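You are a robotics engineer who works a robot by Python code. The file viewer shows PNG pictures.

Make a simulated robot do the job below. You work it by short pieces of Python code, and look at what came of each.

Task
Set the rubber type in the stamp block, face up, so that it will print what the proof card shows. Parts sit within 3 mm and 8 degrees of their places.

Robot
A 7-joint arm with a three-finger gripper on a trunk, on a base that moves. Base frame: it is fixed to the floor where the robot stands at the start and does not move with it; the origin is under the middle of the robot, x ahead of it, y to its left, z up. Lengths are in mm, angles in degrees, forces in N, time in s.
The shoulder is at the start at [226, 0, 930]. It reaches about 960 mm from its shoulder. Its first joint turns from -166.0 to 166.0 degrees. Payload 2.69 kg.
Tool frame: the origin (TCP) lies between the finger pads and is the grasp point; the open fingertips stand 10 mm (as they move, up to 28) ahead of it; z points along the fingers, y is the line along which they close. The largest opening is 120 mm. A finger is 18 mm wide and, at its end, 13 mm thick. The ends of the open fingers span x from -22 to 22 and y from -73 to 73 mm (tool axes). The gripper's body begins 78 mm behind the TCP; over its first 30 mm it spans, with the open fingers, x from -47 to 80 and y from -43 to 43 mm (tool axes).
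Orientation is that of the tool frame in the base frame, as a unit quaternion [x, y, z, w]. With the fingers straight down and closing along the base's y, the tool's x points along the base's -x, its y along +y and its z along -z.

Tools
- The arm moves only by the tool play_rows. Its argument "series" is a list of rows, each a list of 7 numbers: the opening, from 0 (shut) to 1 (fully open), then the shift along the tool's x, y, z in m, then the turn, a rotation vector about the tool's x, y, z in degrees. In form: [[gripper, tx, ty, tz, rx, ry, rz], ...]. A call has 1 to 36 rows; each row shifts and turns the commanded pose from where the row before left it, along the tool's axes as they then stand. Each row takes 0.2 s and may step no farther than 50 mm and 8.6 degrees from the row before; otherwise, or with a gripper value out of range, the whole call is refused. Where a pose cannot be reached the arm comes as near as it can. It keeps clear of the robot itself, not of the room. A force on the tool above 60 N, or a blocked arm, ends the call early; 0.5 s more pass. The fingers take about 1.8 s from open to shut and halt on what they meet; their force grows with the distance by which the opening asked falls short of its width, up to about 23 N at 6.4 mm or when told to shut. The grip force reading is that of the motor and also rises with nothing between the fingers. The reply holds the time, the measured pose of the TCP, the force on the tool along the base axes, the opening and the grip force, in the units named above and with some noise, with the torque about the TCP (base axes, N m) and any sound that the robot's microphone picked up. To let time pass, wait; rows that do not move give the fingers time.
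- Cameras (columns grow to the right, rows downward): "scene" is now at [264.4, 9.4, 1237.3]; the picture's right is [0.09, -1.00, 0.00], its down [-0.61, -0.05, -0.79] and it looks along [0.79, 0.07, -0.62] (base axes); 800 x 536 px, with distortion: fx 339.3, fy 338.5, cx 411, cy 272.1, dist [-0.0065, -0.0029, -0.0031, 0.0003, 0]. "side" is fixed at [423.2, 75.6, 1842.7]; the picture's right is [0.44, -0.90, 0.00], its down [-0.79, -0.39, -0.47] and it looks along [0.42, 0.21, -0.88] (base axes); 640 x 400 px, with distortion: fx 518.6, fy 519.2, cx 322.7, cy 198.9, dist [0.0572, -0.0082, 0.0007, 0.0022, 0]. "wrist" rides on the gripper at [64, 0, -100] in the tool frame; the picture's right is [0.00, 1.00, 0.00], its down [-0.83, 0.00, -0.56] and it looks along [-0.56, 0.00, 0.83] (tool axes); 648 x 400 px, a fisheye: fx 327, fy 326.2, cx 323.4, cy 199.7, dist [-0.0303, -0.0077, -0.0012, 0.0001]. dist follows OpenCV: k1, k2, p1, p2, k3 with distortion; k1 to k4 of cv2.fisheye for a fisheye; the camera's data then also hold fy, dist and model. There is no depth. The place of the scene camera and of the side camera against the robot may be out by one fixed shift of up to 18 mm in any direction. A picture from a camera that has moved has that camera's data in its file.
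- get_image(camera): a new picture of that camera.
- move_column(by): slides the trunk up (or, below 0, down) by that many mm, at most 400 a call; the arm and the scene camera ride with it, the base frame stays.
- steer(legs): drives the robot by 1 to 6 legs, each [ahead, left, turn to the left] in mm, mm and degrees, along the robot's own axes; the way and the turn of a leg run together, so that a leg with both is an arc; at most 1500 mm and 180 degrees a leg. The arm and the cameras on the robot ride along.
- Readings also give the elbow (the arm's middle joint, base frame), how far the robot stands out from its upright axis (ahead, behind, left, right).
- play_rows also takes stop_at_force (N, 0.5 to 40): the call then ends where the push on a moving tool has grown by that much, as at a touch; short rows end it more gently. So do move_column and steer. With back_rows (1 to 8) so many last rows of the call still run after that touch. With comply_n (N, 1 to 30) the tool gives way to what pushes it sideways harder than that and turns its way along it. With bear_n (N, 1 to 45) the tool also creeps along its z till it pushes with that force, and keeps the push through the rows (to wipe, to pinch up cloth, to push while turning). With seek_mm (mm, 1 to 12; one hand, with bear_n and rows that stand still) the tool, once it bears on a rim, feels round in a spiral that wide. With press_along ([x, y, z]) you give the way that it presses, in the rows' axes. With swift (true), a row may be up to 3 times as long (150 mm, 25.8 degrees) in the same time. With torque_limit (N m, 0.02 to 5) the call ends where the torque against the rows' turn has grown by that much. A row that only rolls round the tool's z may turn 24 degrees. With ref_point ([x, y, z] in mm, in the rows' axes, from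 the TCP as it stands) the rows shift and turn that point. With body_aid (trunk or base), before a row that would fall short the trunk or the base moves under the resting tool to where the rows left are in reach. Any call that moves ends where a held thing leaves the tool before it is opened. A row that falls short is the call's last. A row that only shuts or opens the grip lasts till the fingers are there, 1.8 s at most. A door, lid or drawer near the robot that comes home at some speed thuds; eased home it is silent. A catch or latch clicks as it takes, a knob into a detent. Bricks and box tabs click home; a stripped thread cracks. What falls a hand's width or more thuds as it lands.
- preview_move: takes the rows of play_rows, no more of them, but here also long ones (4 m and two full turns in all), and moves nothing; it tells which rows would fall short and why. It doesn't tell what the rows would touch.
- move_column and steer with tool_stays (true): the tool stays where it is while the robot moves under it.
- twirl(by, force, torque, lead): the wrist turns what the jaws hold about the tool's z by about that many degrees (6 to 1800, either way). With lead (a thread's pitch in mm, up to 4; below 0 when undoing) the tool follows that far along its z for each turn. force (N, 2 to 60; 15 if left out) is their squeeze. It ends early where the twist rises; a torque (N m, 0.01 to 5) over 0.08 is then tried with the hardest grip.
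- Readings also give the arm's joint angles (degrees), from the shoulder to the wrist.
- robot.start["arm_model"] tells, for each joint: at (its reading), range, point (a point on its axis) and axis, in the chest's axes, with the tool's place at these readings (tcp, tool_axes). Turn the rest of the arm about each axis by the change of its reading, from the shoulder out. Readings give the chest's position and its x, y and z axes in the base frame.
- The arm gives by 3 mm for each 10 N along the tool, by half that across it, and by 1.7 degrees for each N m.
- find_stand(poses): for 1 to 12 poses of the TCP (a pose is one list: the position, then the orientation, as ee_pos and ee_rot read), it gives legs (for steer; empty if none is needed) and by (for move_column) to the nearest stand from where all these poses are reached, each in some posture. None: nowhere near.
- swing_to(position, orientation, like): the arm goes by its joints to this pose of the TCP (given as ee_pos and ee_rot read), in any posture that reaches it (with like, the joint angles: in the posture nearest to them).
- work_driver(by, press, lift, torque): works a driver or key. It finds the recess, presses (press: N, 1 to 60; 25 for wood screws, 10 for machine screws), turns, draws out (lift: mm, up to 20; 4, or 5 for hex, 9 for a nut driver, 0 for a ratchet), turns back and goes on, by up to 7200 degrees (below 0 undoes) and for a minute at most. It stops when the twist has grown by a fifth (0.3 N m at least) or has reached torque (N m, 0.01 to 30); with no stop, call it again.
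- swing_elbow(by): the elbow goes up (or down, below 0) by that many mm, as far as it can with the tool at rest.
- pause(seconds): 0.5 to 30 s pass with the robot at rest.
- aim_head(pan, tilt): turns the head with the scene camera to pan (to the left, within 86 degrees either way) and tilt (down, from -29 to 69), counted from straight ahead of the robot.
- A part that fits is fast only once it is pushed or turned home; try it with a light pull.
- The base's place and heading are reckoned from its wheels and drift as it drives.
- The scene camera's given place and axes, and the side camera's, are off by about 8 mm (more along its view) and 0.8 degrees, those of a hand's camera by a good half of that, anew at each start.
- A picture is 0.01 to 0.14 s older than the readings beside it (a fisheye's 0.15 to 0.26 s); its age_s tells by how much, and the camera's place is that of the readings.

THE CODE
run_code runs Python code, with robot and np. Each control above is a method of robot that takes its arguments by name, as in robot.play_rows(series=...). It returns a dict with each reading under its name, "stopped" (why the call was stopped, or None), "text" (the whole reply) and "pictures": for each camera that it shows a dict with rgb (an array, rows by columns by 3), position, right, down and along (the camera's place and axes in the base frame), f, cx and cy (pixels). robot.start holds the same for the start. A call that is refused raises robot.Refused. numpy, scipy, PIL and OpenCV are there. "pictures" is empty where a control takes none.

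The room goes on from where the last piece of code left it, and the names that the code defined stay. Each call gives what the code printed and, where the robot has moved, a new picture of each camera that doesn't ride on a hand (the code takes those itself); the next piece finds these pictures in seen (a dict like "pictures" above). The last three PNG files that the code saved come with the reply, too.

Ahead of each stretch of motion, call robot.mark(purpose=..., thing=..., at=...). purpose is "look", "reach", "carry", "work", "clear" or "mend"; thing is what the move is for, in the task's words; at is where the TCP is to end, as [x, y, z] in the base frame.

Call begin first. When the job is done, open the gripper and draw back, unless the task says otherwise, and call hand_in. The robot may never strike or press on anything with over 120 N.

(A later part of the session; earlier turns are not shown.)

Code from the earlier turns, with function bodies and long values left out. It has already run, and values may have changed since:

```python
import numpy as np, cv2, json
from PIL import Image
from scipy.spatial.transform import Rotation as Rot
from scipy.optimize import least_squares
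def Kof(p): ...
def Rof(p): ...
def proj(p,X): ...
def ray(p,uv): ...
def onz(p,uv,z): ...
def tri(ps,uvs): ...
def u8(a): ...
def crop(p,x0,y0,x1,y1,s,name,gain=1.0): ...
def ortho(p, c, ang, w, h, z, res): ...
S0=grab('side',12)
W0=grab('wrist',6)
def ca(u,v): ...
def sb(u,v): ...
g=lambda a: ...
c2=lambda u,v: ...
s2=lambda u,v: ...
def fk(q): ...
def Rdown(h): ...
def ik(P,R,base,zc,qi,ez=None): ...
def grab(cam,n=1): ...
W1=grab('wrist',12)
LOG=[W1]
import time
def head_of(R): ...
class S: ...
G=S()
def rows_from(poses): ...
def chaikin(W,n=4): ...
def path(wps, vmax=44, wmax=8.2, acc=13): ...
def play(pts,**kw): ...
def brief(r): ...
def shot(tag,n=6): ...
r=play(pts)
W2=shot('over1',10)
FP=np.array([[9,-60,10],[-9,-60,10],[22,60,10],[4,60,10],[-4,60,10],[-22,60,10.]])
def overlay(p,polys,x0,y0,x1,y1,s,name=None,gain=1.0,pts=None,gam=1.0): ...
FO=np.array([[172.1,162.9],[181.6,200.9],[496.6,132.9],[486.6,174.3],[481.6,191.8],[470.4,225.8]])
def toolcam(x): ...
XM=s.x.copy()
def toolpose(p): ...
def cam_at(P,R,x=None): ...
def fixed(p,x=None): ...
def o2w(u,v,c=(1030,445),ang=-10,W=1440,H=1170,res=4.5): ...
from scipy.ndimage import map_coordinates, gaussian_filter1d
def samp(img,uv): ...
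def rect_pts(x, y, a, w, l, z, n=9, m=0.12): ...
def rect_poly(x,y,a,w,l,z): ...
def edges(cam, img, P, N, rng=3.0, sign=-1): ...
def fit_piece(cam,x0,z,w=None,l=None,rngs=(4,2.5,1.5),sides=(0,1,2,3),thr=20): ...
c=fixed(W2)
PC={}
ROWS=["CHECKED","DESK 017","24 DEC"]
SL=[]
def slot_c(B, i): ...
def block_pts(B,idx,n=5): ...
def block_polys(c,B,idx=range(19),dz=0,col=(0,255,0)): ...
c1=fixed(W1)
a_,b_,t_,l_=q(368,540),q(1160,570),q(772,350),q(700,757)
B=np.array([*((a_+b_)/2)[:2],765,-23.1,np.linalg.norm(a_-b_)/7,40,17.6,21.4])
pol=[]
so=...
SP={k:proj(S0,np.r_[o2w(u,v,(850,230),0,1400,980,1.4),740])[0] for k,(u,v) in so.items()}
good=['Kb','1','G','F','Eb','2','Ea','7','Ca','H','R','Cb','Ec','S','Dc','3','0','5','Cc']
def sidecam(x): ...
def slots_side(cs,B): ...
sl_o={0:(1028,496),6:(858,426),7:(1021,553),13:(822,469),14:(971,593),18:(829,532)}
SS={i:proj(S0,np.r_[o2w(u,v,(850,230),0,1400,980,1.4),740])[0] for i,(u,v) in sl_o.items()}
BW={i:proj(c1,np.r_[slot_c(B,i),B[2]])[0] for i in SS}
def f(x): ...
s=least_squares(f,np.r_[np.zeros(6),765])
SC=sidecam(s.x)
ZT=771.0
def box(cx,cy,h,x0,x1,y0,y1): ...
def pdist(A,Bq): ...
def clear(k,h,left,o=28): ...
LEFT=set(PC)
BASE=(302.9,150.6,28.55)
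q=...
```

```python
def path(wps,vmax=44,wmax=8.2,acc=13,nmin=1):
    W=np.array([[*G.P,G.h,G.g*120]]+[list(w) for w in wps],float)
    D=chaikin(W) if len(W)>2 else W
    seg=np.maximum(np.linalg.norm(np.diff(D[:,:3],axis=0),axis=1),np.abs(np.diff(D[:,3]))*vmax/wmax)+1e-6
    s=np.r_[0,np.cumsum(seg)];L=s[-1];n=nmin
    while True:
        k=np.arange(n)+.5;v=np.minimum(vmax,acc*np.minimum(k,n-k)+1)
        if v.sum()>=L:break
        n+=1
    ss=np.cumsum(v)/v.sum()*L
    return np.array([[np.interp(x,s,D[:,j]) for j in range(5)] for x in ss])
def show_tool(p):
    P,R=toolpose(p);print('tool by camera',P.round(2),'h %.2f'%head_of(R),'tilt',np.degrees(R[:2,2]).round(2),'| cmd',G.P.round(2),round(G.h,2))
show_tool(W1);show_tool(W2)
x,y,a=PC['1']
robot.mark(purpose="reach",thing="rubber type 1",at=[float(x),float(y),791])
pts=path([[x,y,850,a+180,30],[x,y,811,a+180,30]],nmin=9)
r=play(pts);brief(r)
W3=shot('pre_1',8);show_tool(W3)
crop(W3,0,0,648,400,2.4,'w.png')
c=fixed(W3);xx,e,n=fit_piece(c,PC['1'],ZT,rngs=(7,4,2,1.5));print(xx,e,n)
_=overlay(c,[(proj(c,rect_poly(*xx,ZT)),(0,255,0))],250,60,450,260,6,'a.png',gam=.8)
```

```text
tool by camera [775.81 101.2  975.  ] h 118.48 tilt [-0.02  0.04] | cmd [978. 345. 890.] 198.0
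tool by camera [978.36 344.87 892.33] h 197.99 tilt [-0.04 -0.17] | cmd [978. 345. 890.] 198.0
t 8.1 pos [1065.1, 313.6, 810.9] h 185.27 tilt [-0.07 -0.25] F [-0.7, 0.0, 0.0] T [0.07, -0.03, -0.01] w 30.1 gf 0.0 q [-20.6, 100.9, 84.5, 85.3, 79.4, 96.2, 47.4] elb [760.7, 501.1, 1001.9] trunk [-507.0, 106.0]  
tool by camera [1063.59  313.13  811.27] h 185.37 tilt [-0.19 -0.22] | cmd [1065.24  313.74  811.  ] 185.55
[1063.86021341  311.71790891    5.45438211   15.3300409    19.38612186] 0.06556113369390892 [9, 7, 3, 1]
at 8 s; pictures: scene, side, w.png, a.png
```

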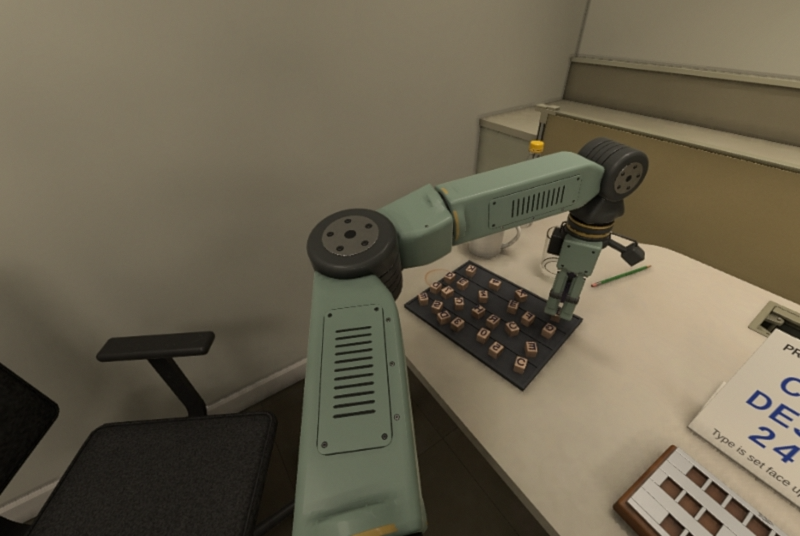

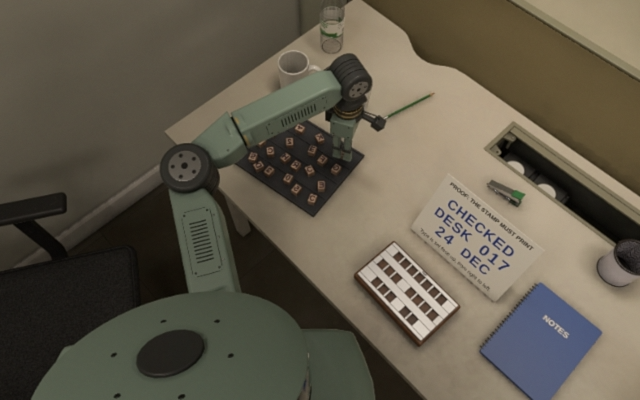

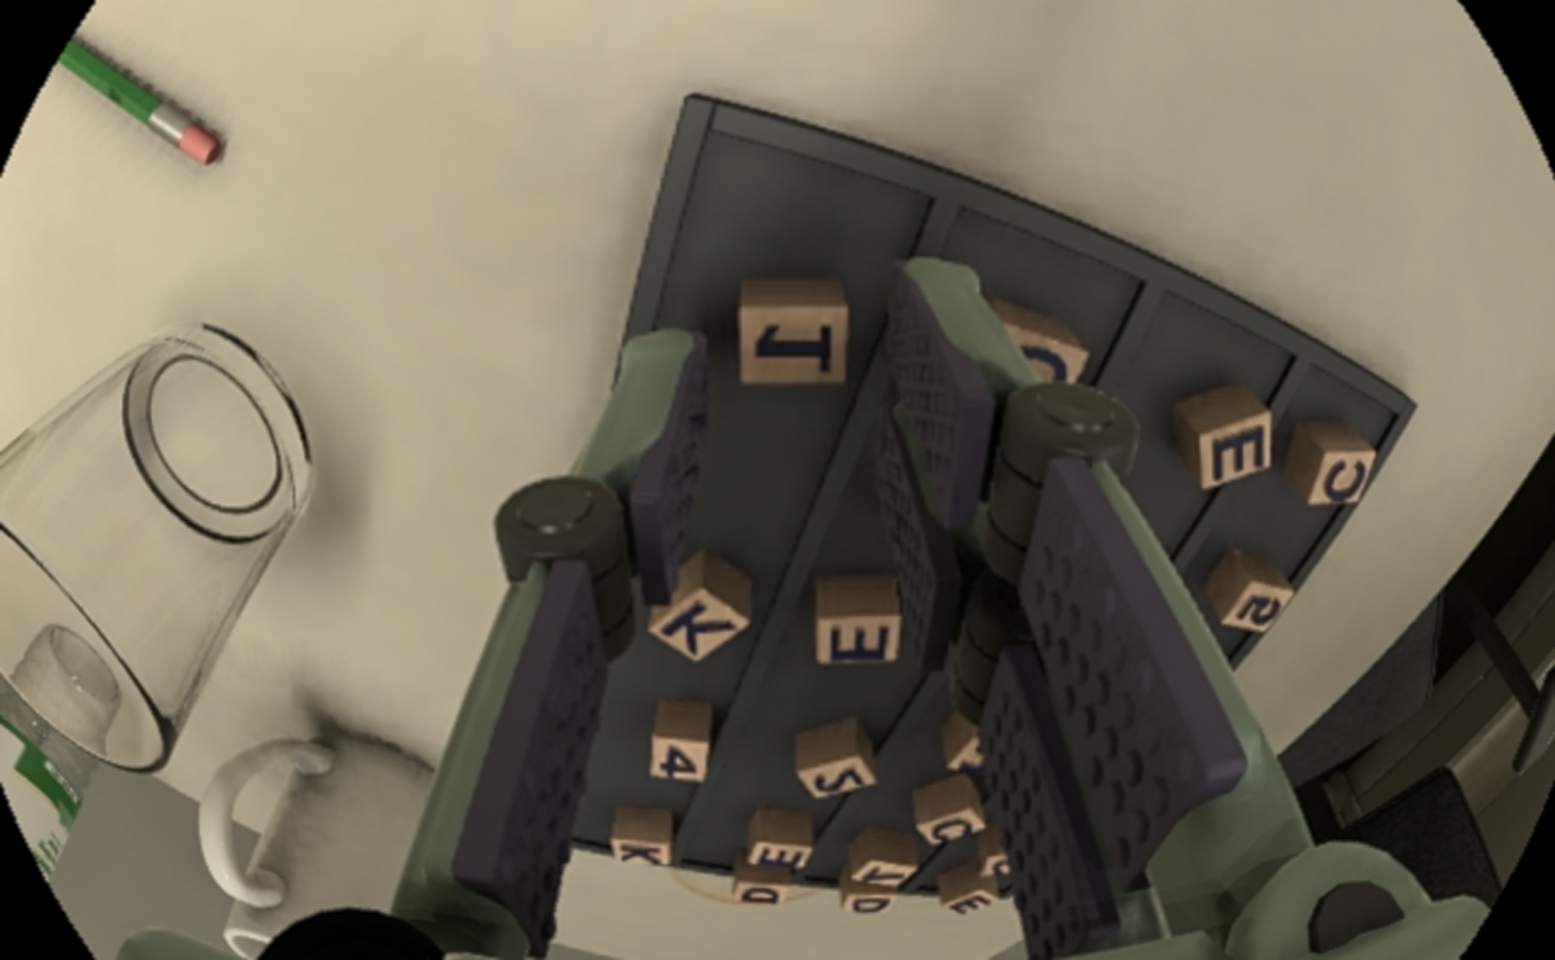

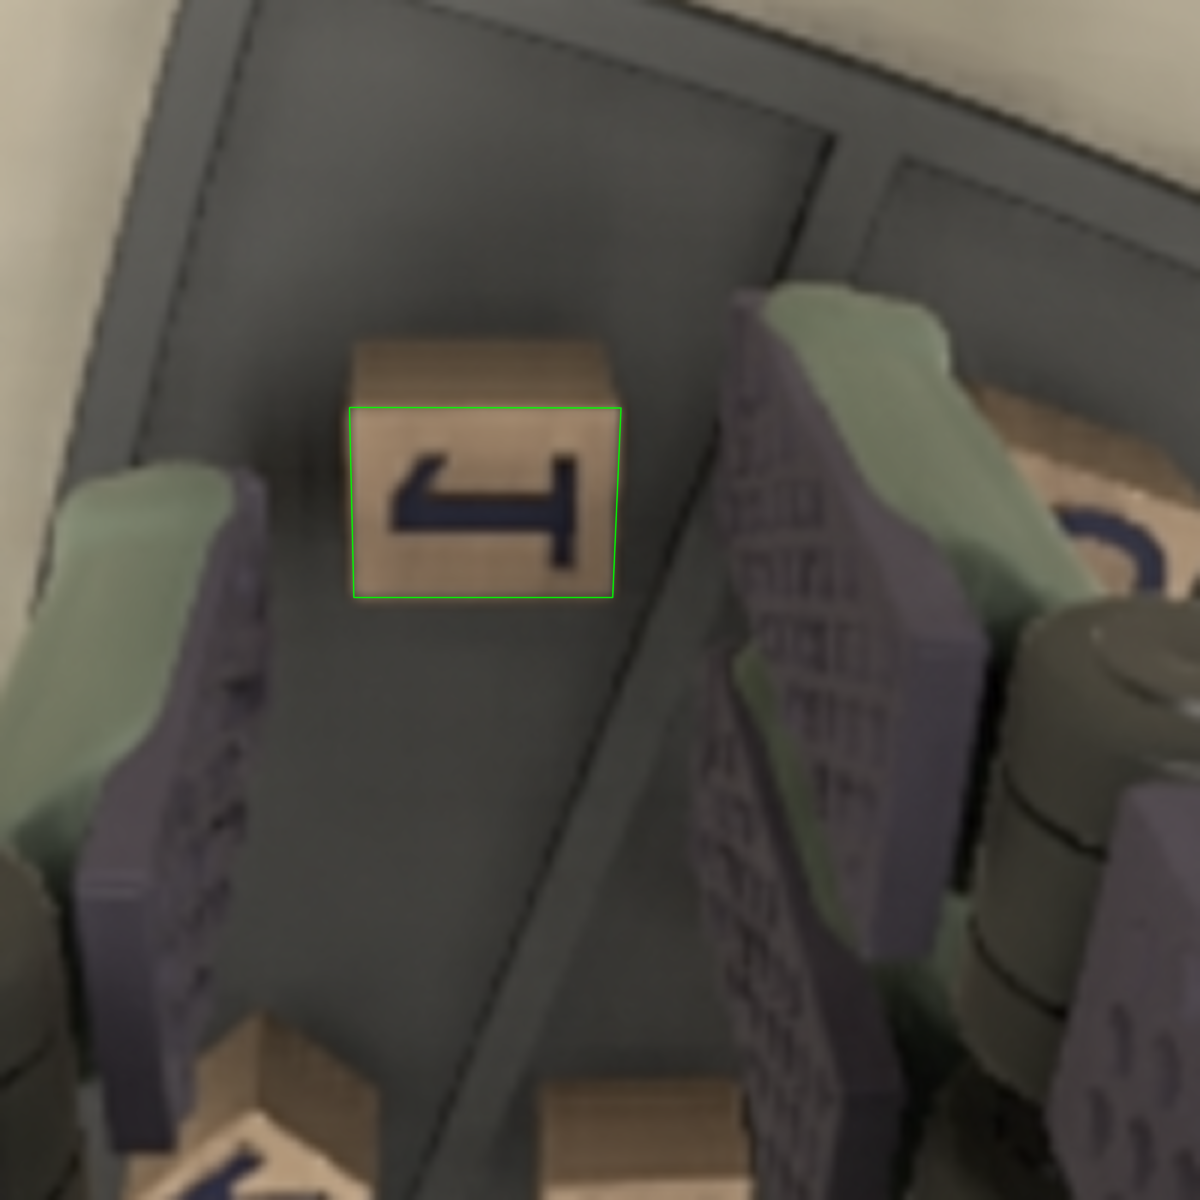

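```python
from scipy.ndimage import spline_filter
def prep(p):
    if 'spl' not in p: p['spl']=[spline_filter(p['rgb'][...,i].astype(float),3,mode='nearest') for i in range(3)]
    return p['spl']
def sam(sp,uv): return map_coordinates(sp,[uv[...,1],uv[...,0]],order=3,mode='nearest',prefilter=False)
def edges(cam,p,ch,P,N,rng=3.0,sign=-1,T=None):
    sp=prep(p);uv=proj(cam,P);T=np.cross(N,[0,0,1.]) if T is None else T
    t=proj(cam,P+.3*T)-uv;n=np.c_[t[:,1],-t[:,0]];n/=np.linalg.norm(n,axis=1)[:,None]
    n*=np.sign(np.sum(n*(proj(cam,P+.3*N)-uv),1))[:,None]
    s=np.arange(-rng-1,rng+1.01,.1);pr=sam(sp[ch],uv[:,None,:]+s[None,:,None]*n[:,None,:])
    gr=sign*gaussian_filter1d(pr,4,axis=1,order=1)*10
    i=np.argmax(gr[:,10:-10],1)+10;k=np.arange(len(i));st=gr[k,i]
    ok=(i>10)&(i<len(s)-11)&(uv[:,0]>4)&(uv[:,0]<643)&(uv[:,1]>4)&(uv[:,1]<395)
    den=gr[k,i-1]-2*st+gr[k,i+1];d=s[i]+.1*np.where(den<0,.5*(gr[k,i-1]-gr[k,i+1])/np.minimum(den,-1e-9),0).clip(-1,1)
    e=uv+d[:,None]*n
    ci=np.stack([sam(q,e-1.6*n) for q in sp],1);co=np.stack([sam(q,e+1.8*n) for q in sp],1)
    return e,n,st*ok,ci,co
def is_tan(c): return (c[:,0]>95)&(c[:,0]>1.12*c[:,1])&(c[:,0]>1.3*c[:,2])
def is_finger(c): return ((c[:,1]>1.06*c[:,0])&(c[:,1]>1.15*c[:,2])&(c[:,1]>60))|((c[:,2]>1.06*c[:,1])&(c[:,0]>1.04*c[:,1]))
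def piece_edges(cam,p,x,w,l,z,rg,n=7):
    P,N,sd=rect_pts(*x,w,l,z,n);e,nn,stn,ci,co=edges(cam,p,0,P,N,rg)
    ok=(stn>10)&is_tan(ci)&~is_finger(co)
    return e,nn,ok,sd
def block_edges(cam,p,B,idx,rg):
    P,N,sd=block_pts(B,idx);e,nn,stn,ci,co=edges(cam,p,2,P,N,rg,+1)
    ok=(stn>12)&(co[:,2]>0.72*co[:,0])&(co.min(1)>70)&~is_finger(co)&~is_finger(ci)
    return e,nn,ok,sd
def viewcam(p,xm=None,d=None):
    P,R=toolpose(p);d=p.get('d',np.zeros(6)) if d is None else d
    c=cam_at(P+d[:3],Rot.from_rotvec(np.radians(d[3:])).as_matrix()@R,xm);c['rgb']=p['rgb'];return c
def truepose(p):
    P,R=toolpose(p);d=p.get('d',np.zeros(6));return P+d[:3],Rot.from_rotvec(np.radians(d[3:])).as_matrix()@R
M=S();M.w,M.l,M.zt,M.bias=16.,20.,770.,0.;M.bb=0.
W1['pcs']=['1','G','F','Ec','Cc','5','0','Cb'];W1['slots']=list(range(19))
W2['pcs']=good;W2['slots']=[]
W3['pcs']=['1','Kb','Eb','Ec','Cc','5','2','4','Ca'];W3['slots']=[]
# block at the new height
a_=onz(c1,proj(c1,np.r_[B[:3]]),773)[0];sc=(c1['position'][2]-773)/(c1['position'][2]-765);B[:3]=a_;B[4:]*=sc
def bundle(views,rngs=(4,2.5,1.5),verbose=True,fixB=False):
    global XM,B
    for rg in rngs:
        ks=sorted({k for p in views for k in p['pcs']});obs=[]
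        for vi,p in enumerate(views):
            c=viewcam(p)
            for k in p['pcs']:
                e,n,ok,sd=piece_edges(c,p,PC[k],M.w,M.l,M.zt,rg)
                if ok.sum()>6: obs.append((vi,k,e,n,ok))
            if p['slots']:
                e,n,ok,sd=block_edges(c,p,B,p['slots'],rg);obs.append((vi,None,e,n,ok))
        x0=np.r_[XM,M.w,M.l,M.zt,M.bias,M.bb,B,np.concatenate([p.get('d',np.zeros(6)) for p in views]),np.concatenate([PC[k] for k in ks])]
        nv=len(views);o=19+6*nv
        def f(x,parts=False):
            cs=[viewcam(p,x[:6],x[19+6*i:25+6*i]) for i,p in enumerate(views)];r=[]
            for vi,k,e,n,ok in obs:
                if k is None: rr=np.sum((proj(cs[vi],block_pts(x[11:19],views[vi]['slots'])[0])-e)*n,1)[ok]+x[10]
                else:
                    j=o+3*ks.index(k);rr=np.sum((proj(cs[vi],rect_pts(*x[j:j+3],x[6],x[7],x[8],7)[0])-e)*n,1)[ok]+x[9]
                r.append(rr)
            if parts:return r
            r=np.concatenate(r)/.25;r=np.sign(r)*np.sqrt(2*np.log1p(r*r/2))
            d=x[19:o].reshape(-1,6)/[.7,.7,.7,.08,.08,.08]
            return np.r_[r,d.ravel(),(proj(toolcam(x[:6]),FP)-FO).ravel()/.7,x[:3]/6,x[3:6]/.4,x[9:11]/.15,(x[13]-773.6)/2.4,(x[o:]-x0[o:])*.02]
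        s=least_squares(f,x0,x_scale='jac',max_nfev=25);x=s.x
        XM=x[:6].copy();M.w,M.l,M.zt,M.bias,M.bb=x[6:11];B=x[11:19].copy()
        for i,p in enumerate(views):p['d']=x[19+6*i:25+6*i].copy()
        for j,k in enumerate(ks):PC[k]=x[o+3*j:o+3*j+3].copy()
    if verbose:
        sg=np.sqrt(np.diag(np.linalg.pinv(s.jac.T@s.jac)))
        print('mount',XM.round(2),sg[:6].round(2));print('w,l,zt,bias',x[6:11].round(2),sg[6:11].round(2));print('B',B.round(2),sg[11:19].round(2))
        pr=f(x,True)
        for i,p in enumerate(views):
            rr=np.concatenate([a for a,ob in zip(pr,obs) if ob[0]==i]);print(p['tag'],p['d'].round(2),len(rr),'mad %.2f'%np.median(np.abs(rr)))
# start the close view from its own fit
W3['d']=np.array([1.3,0.5,0,0,0,0.]);M.zt=769
t0=time.time();bundle([W1,W2,W3],(5,3,2,1.5));print(time.time()-t0)
c=viewcam(W3)
_=overlay(c,[(proj(c,rect_poly(*PC[k],M.w,M.l,M.zt)),(0,255,0)) for k in PC],230,90,600,400,4,'a.png',gam=.8)
```

```text
mount [-3.39 -3.41  9.43  0.02 -0.52 -0.13] [0.21 0.26 0.24 0.07 0.06 0.1 ]
w,l,zt,bias [ 1.5280e+01  1.9250e+01  7.7045e+02  4.9000e-01 -2.0000e-01] [0.07 0.07 0.67 0.03 0.13]
B [808.15  52.11 773.6  -23.42  21.27  38.54  17.96  21.76] [0.98 0.62 2.4  0.11 0.18 0.33 0.3  0.32]
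afterdrive [-0.76 -0.02 -0.65 -0.08 -0.01  0.02] 573 mad 0.10
over1 [ 0.01 -0.23 -2.08 -0.03  0.06  0.02] 506 mad 0.09
pre_1 [ 0.76  0.25  2.73  0.05 -0.01 -0.01] 221 mad 0.12
15.535910367965698
at 8 s; pictures: a.png
```

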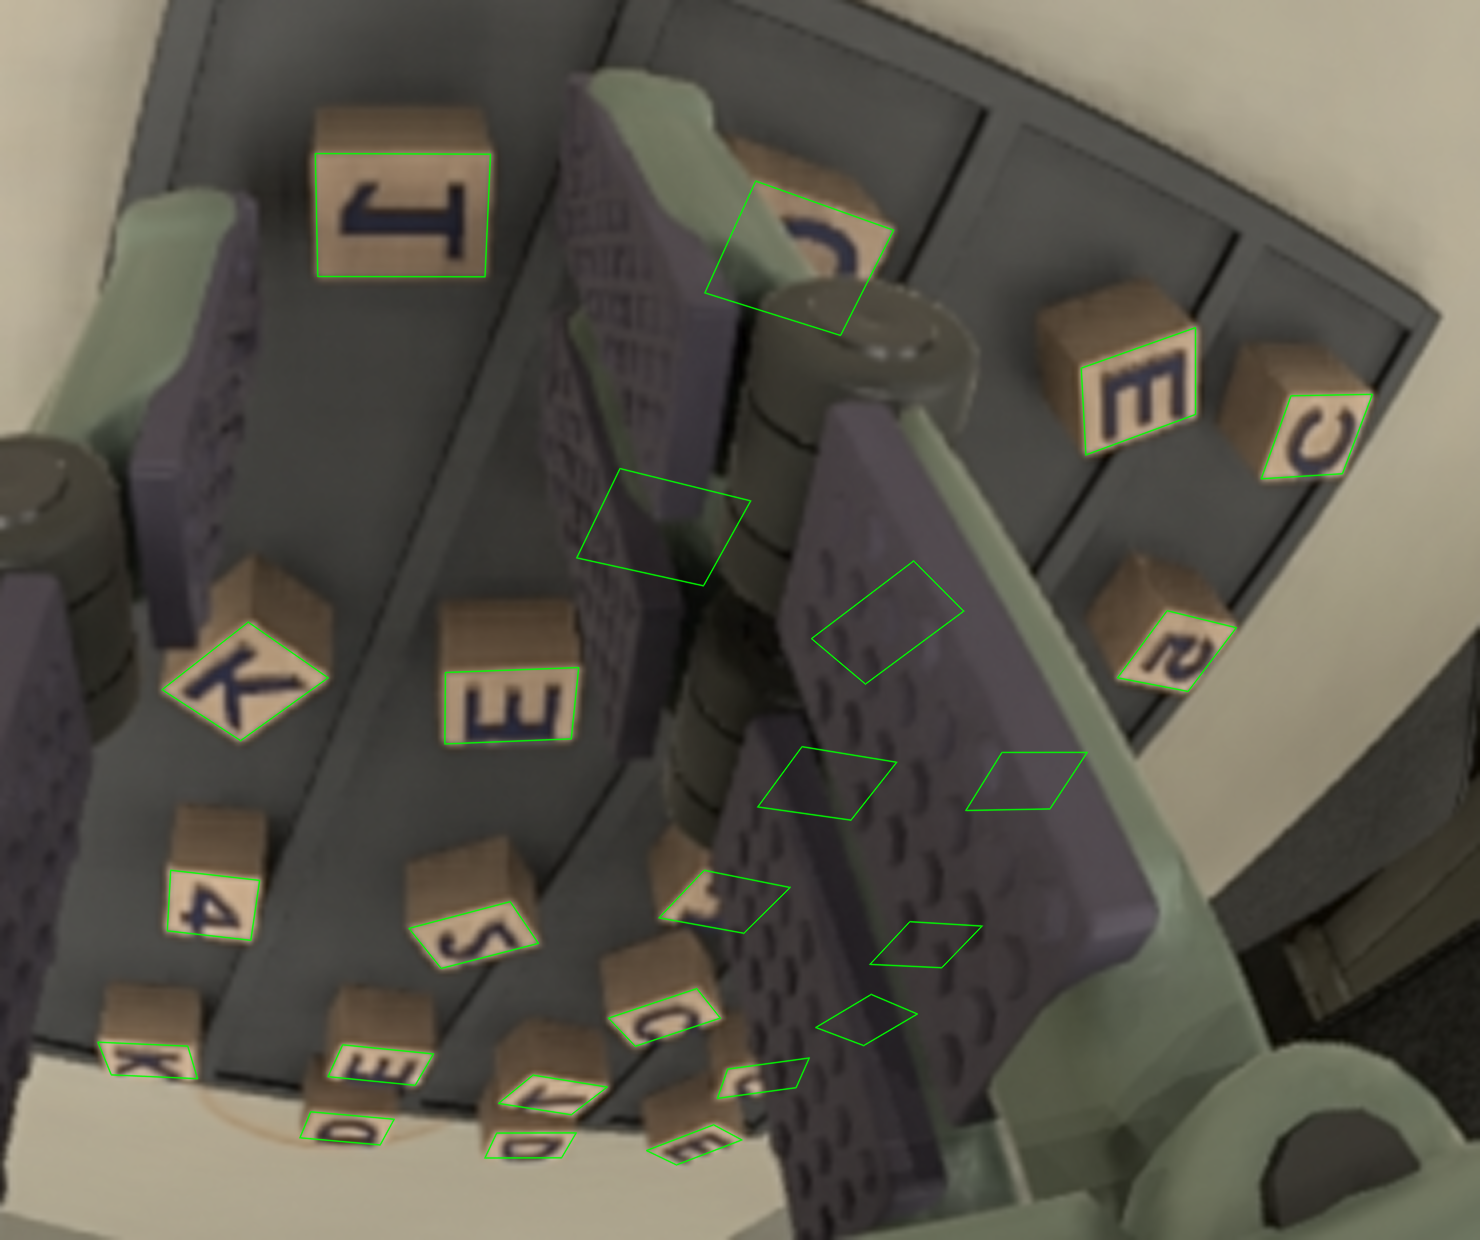

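```python
import copy
def save_state(): return copy.deepcopy((XM,B,PC,M.__dict__,[p.get('d',np.zeros(6)) for p in LOG]))
def load_state(s):
    global XM,B,PC
    s=copy.deepcopy(s);XM,B,PC=s[:3];M.__dict__.update(s[3])
    for p,d in zip(LOG,s[4]):p['d']=d
s0=save_state()
W1['pcs']=[]
bundle([W1,W2,W3],(2,1.5))
# edge profiles
for p,k in ((W3,'1'),(W2,'G')):
    c=viewcam(p);P,N,sd=rect_pts(*PC[k],M.w,M.l,M.zt,7);e,n,stn,ci,co=edges(c,p,0,P,N,2)
    for side in range(4):
        m=sd==side;s_=np.arange(-4,4.1,1);print(p['tag'],side,sam(prep(p)[0],e[m][:,None]+s_[None,:,None]*n[m][:,None]).mean(0).round())
_=overlay(W3,[],240,95,420,290,6,'a.png',1.3,None,.7)
```

```text
mount [-3.56 -3.49  9.42 -0.05 -0.45 -0.09] [0.22 0.31 0.25 0.08 0.08 0.13]
w,l,zt,bias [ 1.5970e+01  2.0050e+01  7.6551e+02  2.9000e-01 -2.1000e-01] [0.16 0.19 1.63 0.05 0.13]
B [808.81  52.29 773.6  -23.48  21.3   38.59  18.01  21.8 ] [1.08 0.8  2.4  0.15 0.18 0.33 0.31 0.32]
afterdrive [ 0.    0.    0.   -0.04 -0.04  0.  ] 374 mad 0.09
over1 [-1.28  0.38 -1.41 -0.09  0.06 -0.  ] 508 mad 0.09
pre_1 [ 1.29 -0.37  1.41  0.05 -0.03  0.  ] 221 mad 0.11
pre_1 0 [127. 128. 127. 120.  84.  48.  31.  30.  30.]
pre_1 1 [134. 137. 138. 132. 112.  91.  82.  80.  78.]
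pre_1 2 [106. 106. 104.  96.  69.  41.  31.  31.  30.]
pre_1 3 [101. 101. 101.  94.  74.  54.  43.  41.  41.]
over1 0 [196. 205. 206. 190. 137.  84.  72.  73.  74.]
over1 1 [149. 180. 200. 192. 138.  84.  71.  70.  70.]
over1 2 [202. 207. 207. 188. 122.  56.  39.  45.  50.]
over1 3 [136. 158. 186. 187. 133.  79.  66.  67.  67.]
at 8 s; pictures: a.png
```

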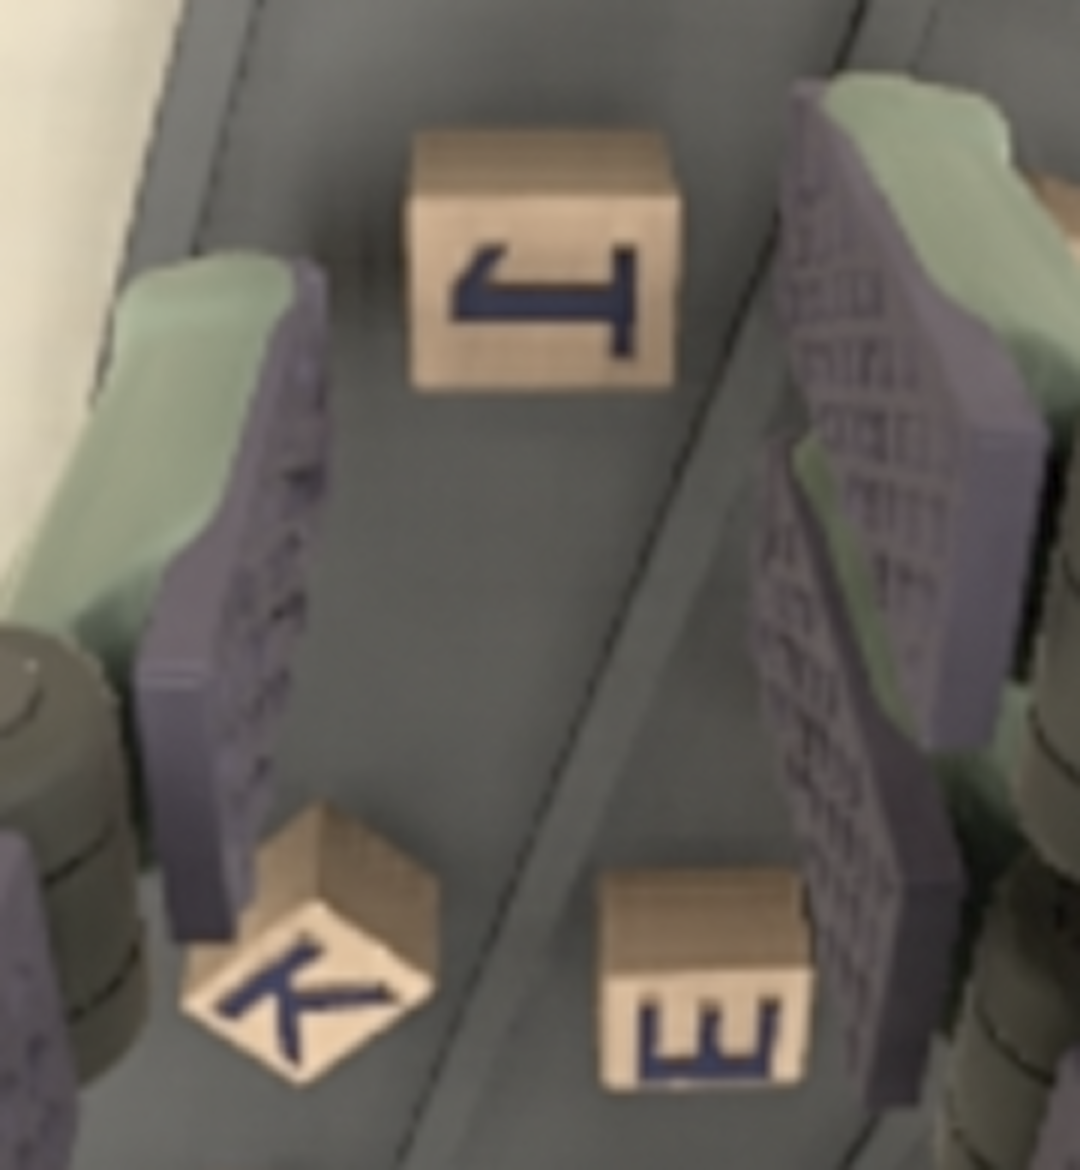

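```python
tc=toolcam(XM)
def on_x(uv,x):
    d=ray(tc,uv)[0];return tc['position']+d*(x-tc['position'][0])/d[0]
def on_y(uv,y):
    d=ray(tc,uv)[0];return tc['position']+d*(y-tc['position'][1])/d[1]
cv=lambda u,v:np.array([240+(u+.5)/6-.5,95+(v+.5)/6-.5])
print('thumb',on_x(cv(324,262),9),on_y(cv(324,262),-15),'finger',on_x(cv(794,83),22),on_y(cv(794,83),15),'finger2',on_x(cv(775,432),-4))
print('thumb back',on_x(cv(120,295),8),'finger back',on_x(cv(1005,125),21))
print('open tips',[on_x(FO[i],FP[i,0]).round(1) for i in range(6)])
def in_tool(p,k):
    P,R=truepose(p);return R.T@(np.r_[PC[k][:2],M.zt]-P),((PC[k][2]+180-head_of(R))+90)%180-90
print(in_tool(W3,'1'))
c=viewcam(W3);pol=[]
for k in ('1','Kb','Eb','2','4','Ec'):
    for dz,col in ((0,(0,255,0)),(-16,(255,255,0)),(-18,(255,0,0))): pol.append((proj(c,rect_poly(*PC[k],16,20,M.zt+dz)),col))
_=overlay(c,pol,255,215,395,345,9,'a.png',gam=.6)
```

```text
thumb [  9.         -15.09059558  28.30185455] [  9.40157191 -15.          27.37367515] finger [22.         15.06506193 27.6031886 ] [22.134794   15.         27.18870177] finger2 [-4.         15.64091004 28.78671321]
thumb back [  8.         -28.44246127  25.73523295] finger back [21.         28.11698224 23.86939837]
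open tips [array([  9. , -59.7,   9.4]), array([ -9. , -60.4,  10.5]), array([22. , 59.6,  9.2]), array([ 4. , 60.2, 10.1]), array([-4. , 60. ,  9.9]), array([-22. ,  60.2,  10.6])]
(array([-1.9082906 , -0.15776641, 47.16275205]), np.float64(-0.017638392629550026))
at 8 s; pictures: a.png
```

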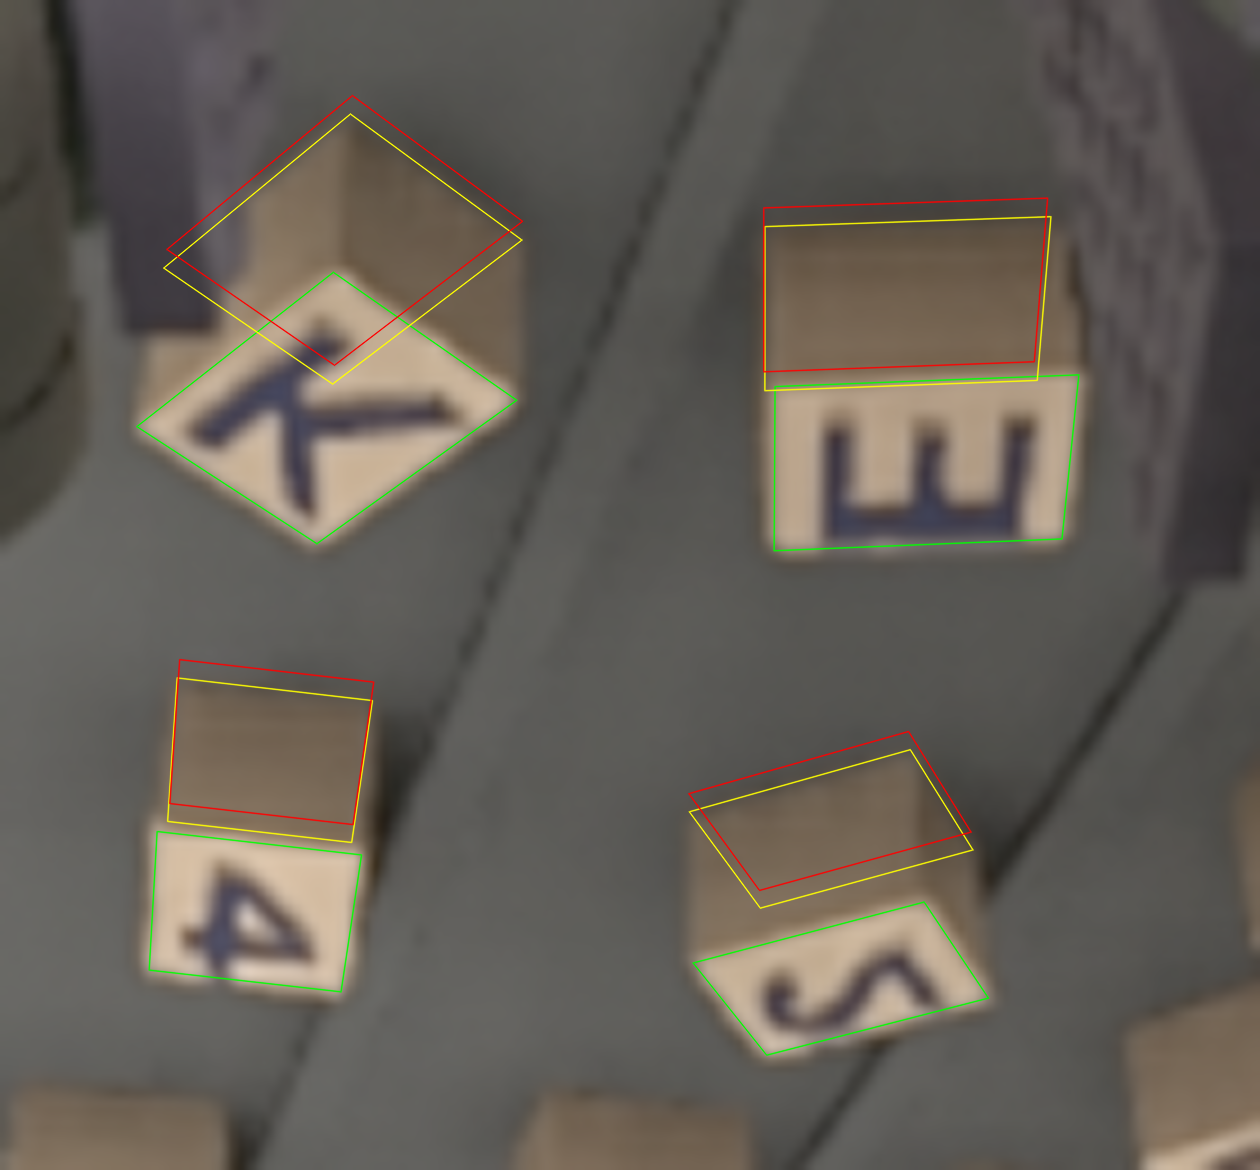

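```python
PC['4'][2]+=180
C1=grab('scene',10)
crop(C1,600,435,800,536,7,'a.png',1.3)
c1=viewcam(W1);B2=B.copy();sc=22/B[4];z=c1['position'][2]-(c1['position'][2]-B[2])*sc
B2[:3]=onz(c1,proj(c1,B[:3]),z)[0];B2[4:]*=sc;print(B2)
_=overlay(c1,block_polys(c1,B2)+block_polys(c1,B2,dz=-4,col=(255,255,0))+block_polys(c1,B2,dz=-8,col=(255,0,0)),225,95,335,175,12,'b.png',gam=.7)
```

```text
[811.57549973  51.72996446 764.02973546 -23.48042533  22.
  39.85552696  18.59873242  22.51667882]
at 8 s; pictures: a.png, b.png
```

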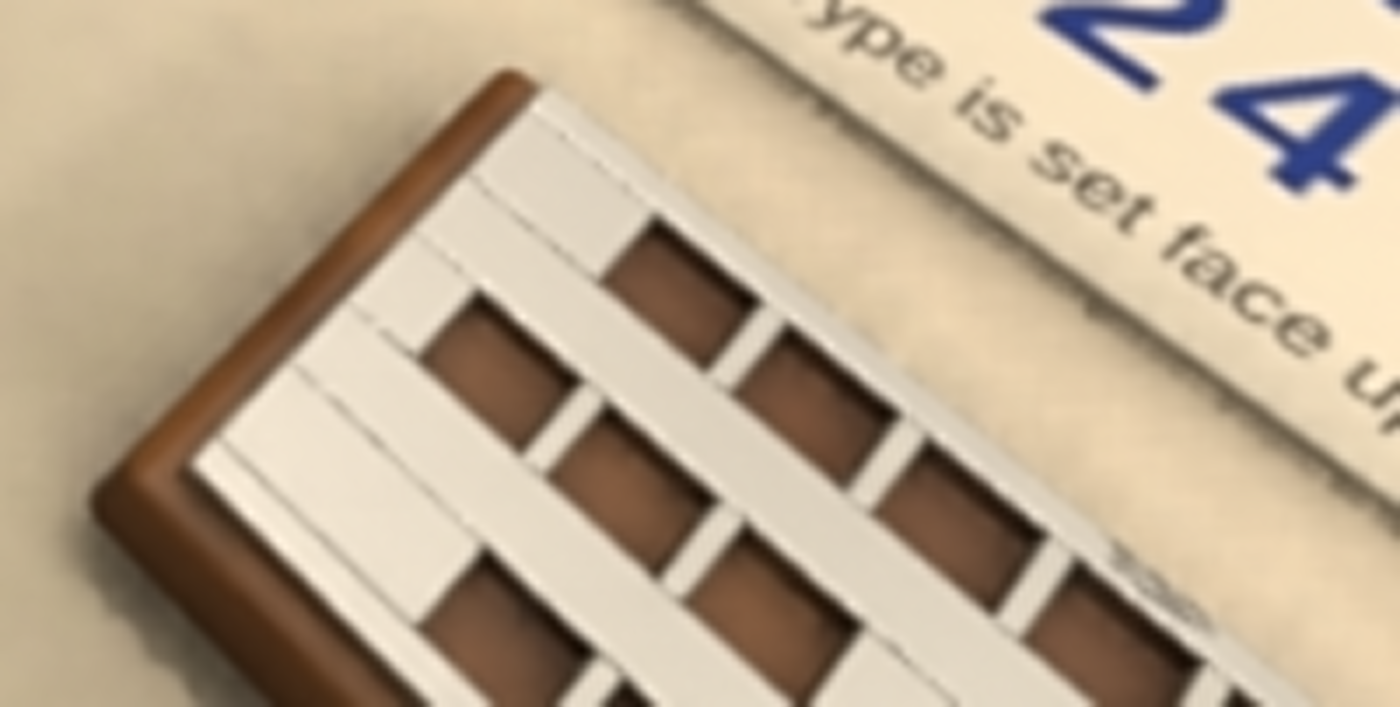

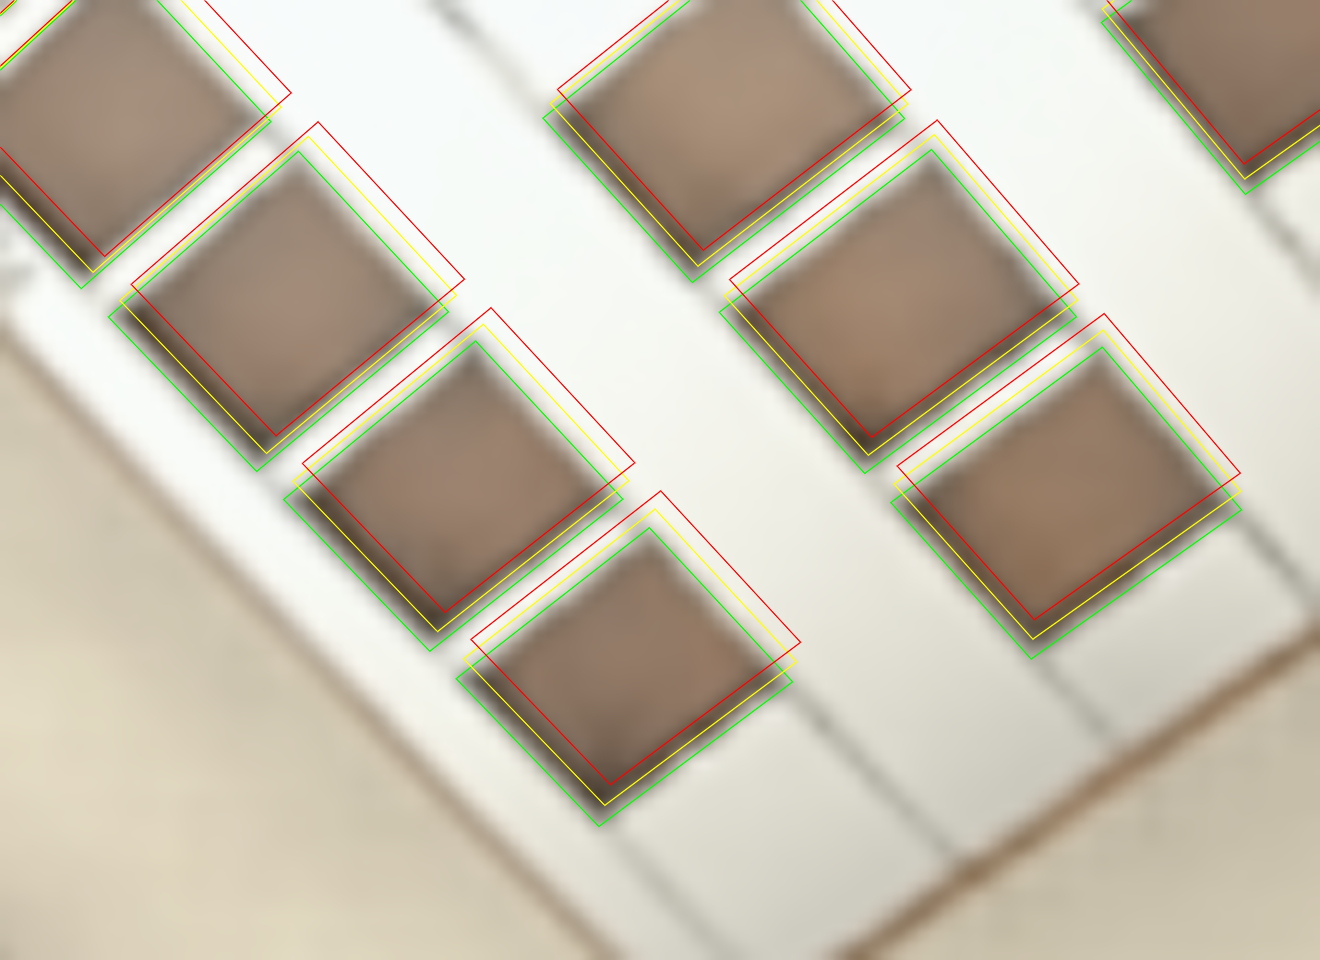

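```python
B=B2.copy()
GZ=21.0
def line(P1,h1,g1,n):
    t=(1-np.cos(np.pi*np.arange(1,n+1)/n))/2
    a=np.r_[G.P,G.h,G.g*120];b=np.r_[P1,h1,g1];return a+t[:,None]*(b-a)
v,da=in_tool(W3,'1');Pt,Rt=truepose(W3)
tgt=G.P+Rt@(v-[0,0,GZ]);print(tgt)
t1=np.linspace(0,1,6)[1:]
pts=line(tgt,G.h+da,30,5)
pts[:,:2]=G.P[:2]+np.minimum(1,np.array([.4,.85,1,1,1]))[:,None]*(tgt-G.P)[:2]
pts=np.r_[pts,[np.r_[tgt,G.h+da,16]]]
robot.mark(purpose="reach",thing="rubber type 1",at=[float(a) for a in tgt])
r=play(pts,stop_at_force=6);brief(r)
W4=shot('grip_1',8);show_tool(W4)
_=overlay(W4,[],240,80,420,260,6,'a.png',1.3,None,.7)
```

```text
[1065.14523962  315.57506162  784.83182524]
t 10.4 pos [1064.5, 315.0, 786.9] h 185.43 tilt [0.08 0.08] F [-0.3, 0.7, 2.4] T [0.01, 0.0, 0.0] w 20.1 gf 13.4 q [-21.2, 99.2, 86.2, 86.7, 81.2, 94.2, 47.0] elb [760.1, 506.3, 990.1] trunk [-507.0, 106.0]  
tool by camera [1064.85  314.17  788.08] h 185.34 tilt [0.17 0.09] | cmd [1065.15  315.58  784.83] 185.53
at 10 s; pictures: scene, side, a.png
```

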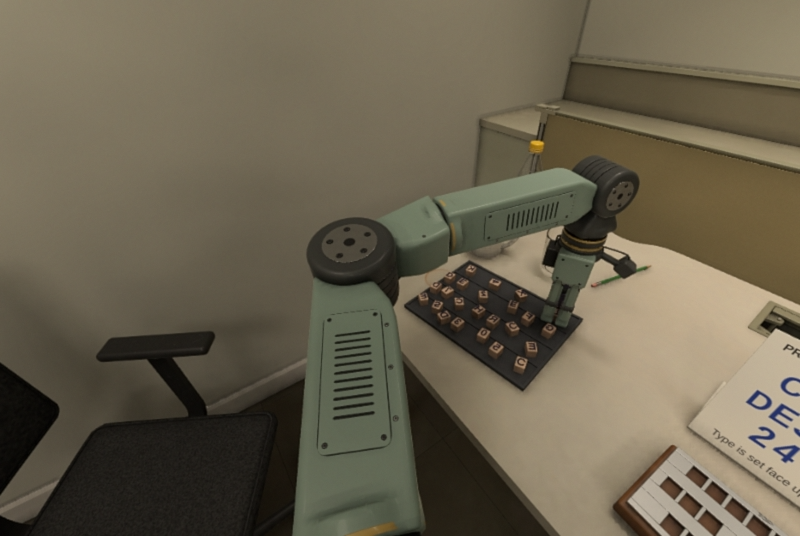

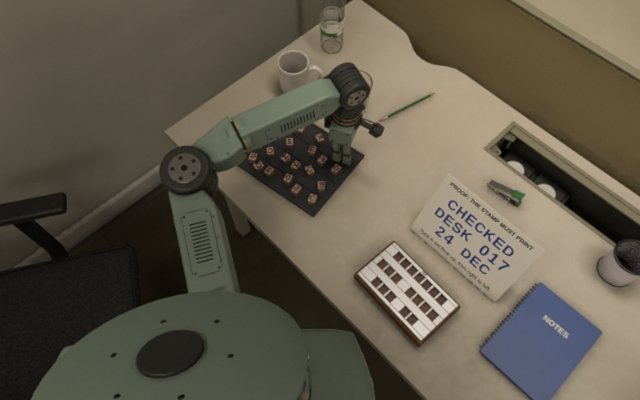

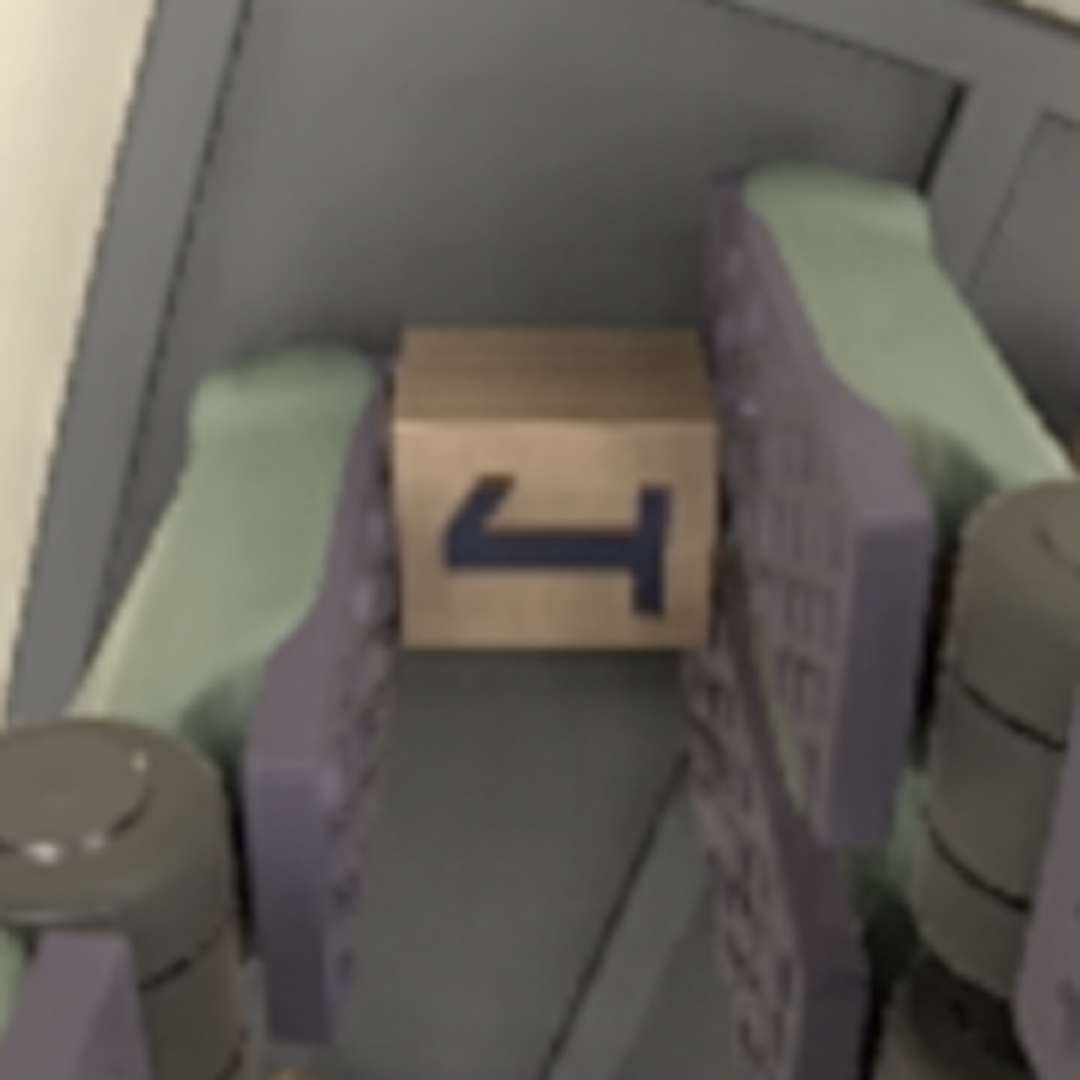

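```python
M.w,M.l,M.h=16.,20.,15.5
def held_model(x,n=11,h=None):
    # x: centre of top face (tool), rotvec deg. returns points, normals, tangents, ids
    h=M.h if h is None else h
    t=np.linspace(-.38,.38,n)[:,None];ex,ey,ez=np.eye(3);w,l=M.w,M.l
    P=np.r_[ex*w/2+t*l*ey,-ex*w/2+t*l*ey,ey*l/2+t*w*ex,-ey*l/2+t*w*ex,ex*w/2+t*l*ey+h*ez]
    N=np.repeat([ex,-ex,ey,-ey,ex],n,0);T=np.repeat([ey,ey,ex,ex,ey],n,0)
    R=Rot.from_rotvec(np.radians(x[3:6])).as_matrix()
    return P@R.T+x[:3],N@R.T,T@R.T,np.repeat(np.arange(5),n)
def held_poly(x):
    R=Rot.from_rotvec(np.radians(x[3:6])).as_matrix();a,b,h=M.w/2,M.l/2,M.h
    return np.array([[a,b,0],[-a,b,0],[-a,-b,0],[a,-b,0],[a,b,0],[a,b,h],[a,-b,h],[a,-b,0]])@R.T+x[:3]
def fit_held(p,x0=None,tilt=0.5,rngs=(6,3,1.5),usebot=False):
    tc=toolcam(XM);x=np.array([0,0,23,0,0,0.]) if x0 is None else np.array(x0,float)
    for rg in rngs:
        P,N,T,sd=held_model(x);e,n,stn,ci,co=edges(tc,p,0,P,N,rg,-1,T)
        ok=(stn>5)&(sd<4)
        f=lambda x:np.r_[(np.sum((proj(tc,held_model(x)[0])-e)*n,1)[ok]+M.hb)/.25,x[3:5]/tilt]
        s=least_squares(f,x,loss='soft_l1');x=s.x
    P,N,T,sd=held_model(x);b=sd==4
    o=[]
    for sg in (-1,1):
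        e2,n2,st2,_,_=edges(tc,p,0 if sg<0 else 2,P[b],N[b],3,sg,T[b]);d=np.sum((e2-proj(tc,P[b]))*n2,1);o.append((round(float(np.median(d)),2),int(np.median(st2))))
    return x,round(float(np.median(np.abs(s.fun[:-2]))*.25),3),[int((ok&(sd==i)).sum()) for i in range(4)],o
M.hb=0.2
H,e,n,o=fit_held(W4);print(H.round(2),e,n,o)
print(fit_held(W4,tilt=10))
_=overlay(W4,[(proj(toolcam(XM),held_poly(H)),(0,255,0))],285,120,385,205,11,'a.png',1.3,None,.7)
W4['pcs']=['Kb','Eb','Ec','Cc','2','4','Ea','Ka'];W4['slots']=[];W4['d']=np.array([0.5,0.5,-.5,0,0,0])
B=B2.copy()
sB=B.copy();bundle([W1,W2,W3,W4],(3,2,1.5));B=sB
```

```text
[-0.15  0.06 19.4  -0.51 -2.21 -0.61] 0.137 [11, 11, 11, 11] [(1.02, 9), (3.06, 0)]
(array([-0.27087429,  0.04528325, 19.63256835, -1.92070348, -2.67909504,
       -1.08116346]), 0.101, [11, 11, 11, 11], [(1.29, 9), (-0.91, 1)])
mount [-3.8  -3.95  9.29 -0.21 -0.31 -0.17] [0.21 0.28 0.25 0.07 0.07 0.12]
w,l,zt,bias [ 1.5830e+01  1.9880e+01  7.6841e+02  2.4000e-01 -2.2000e-01] [0.13 0.15 1.16 0.04 0.13]
B [808.31  52.52 773.6  -23.4   21.29  38.53  18.03  21.8 ] [1.07 0.79 2.4  0.15 0.18 0.33 0.31 0.32]
afterdrive [ 0.    0.    0.   -0.04 -0.07  0.  ] 374 mad 0.09
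over1 [-0.37  0.04 -0.99 -0.04  0.   -0.01] 507 mad 0.09
pre_1 [ 1.3  -0.36  2.66  0.15 -0.13  0.02] 221 mad 0.11
grip_1 [-0.92  0.32 -1.66 -0.15  0.19 -0.01] 188 mad 0.10
at 10 s; pictures: a.png
```

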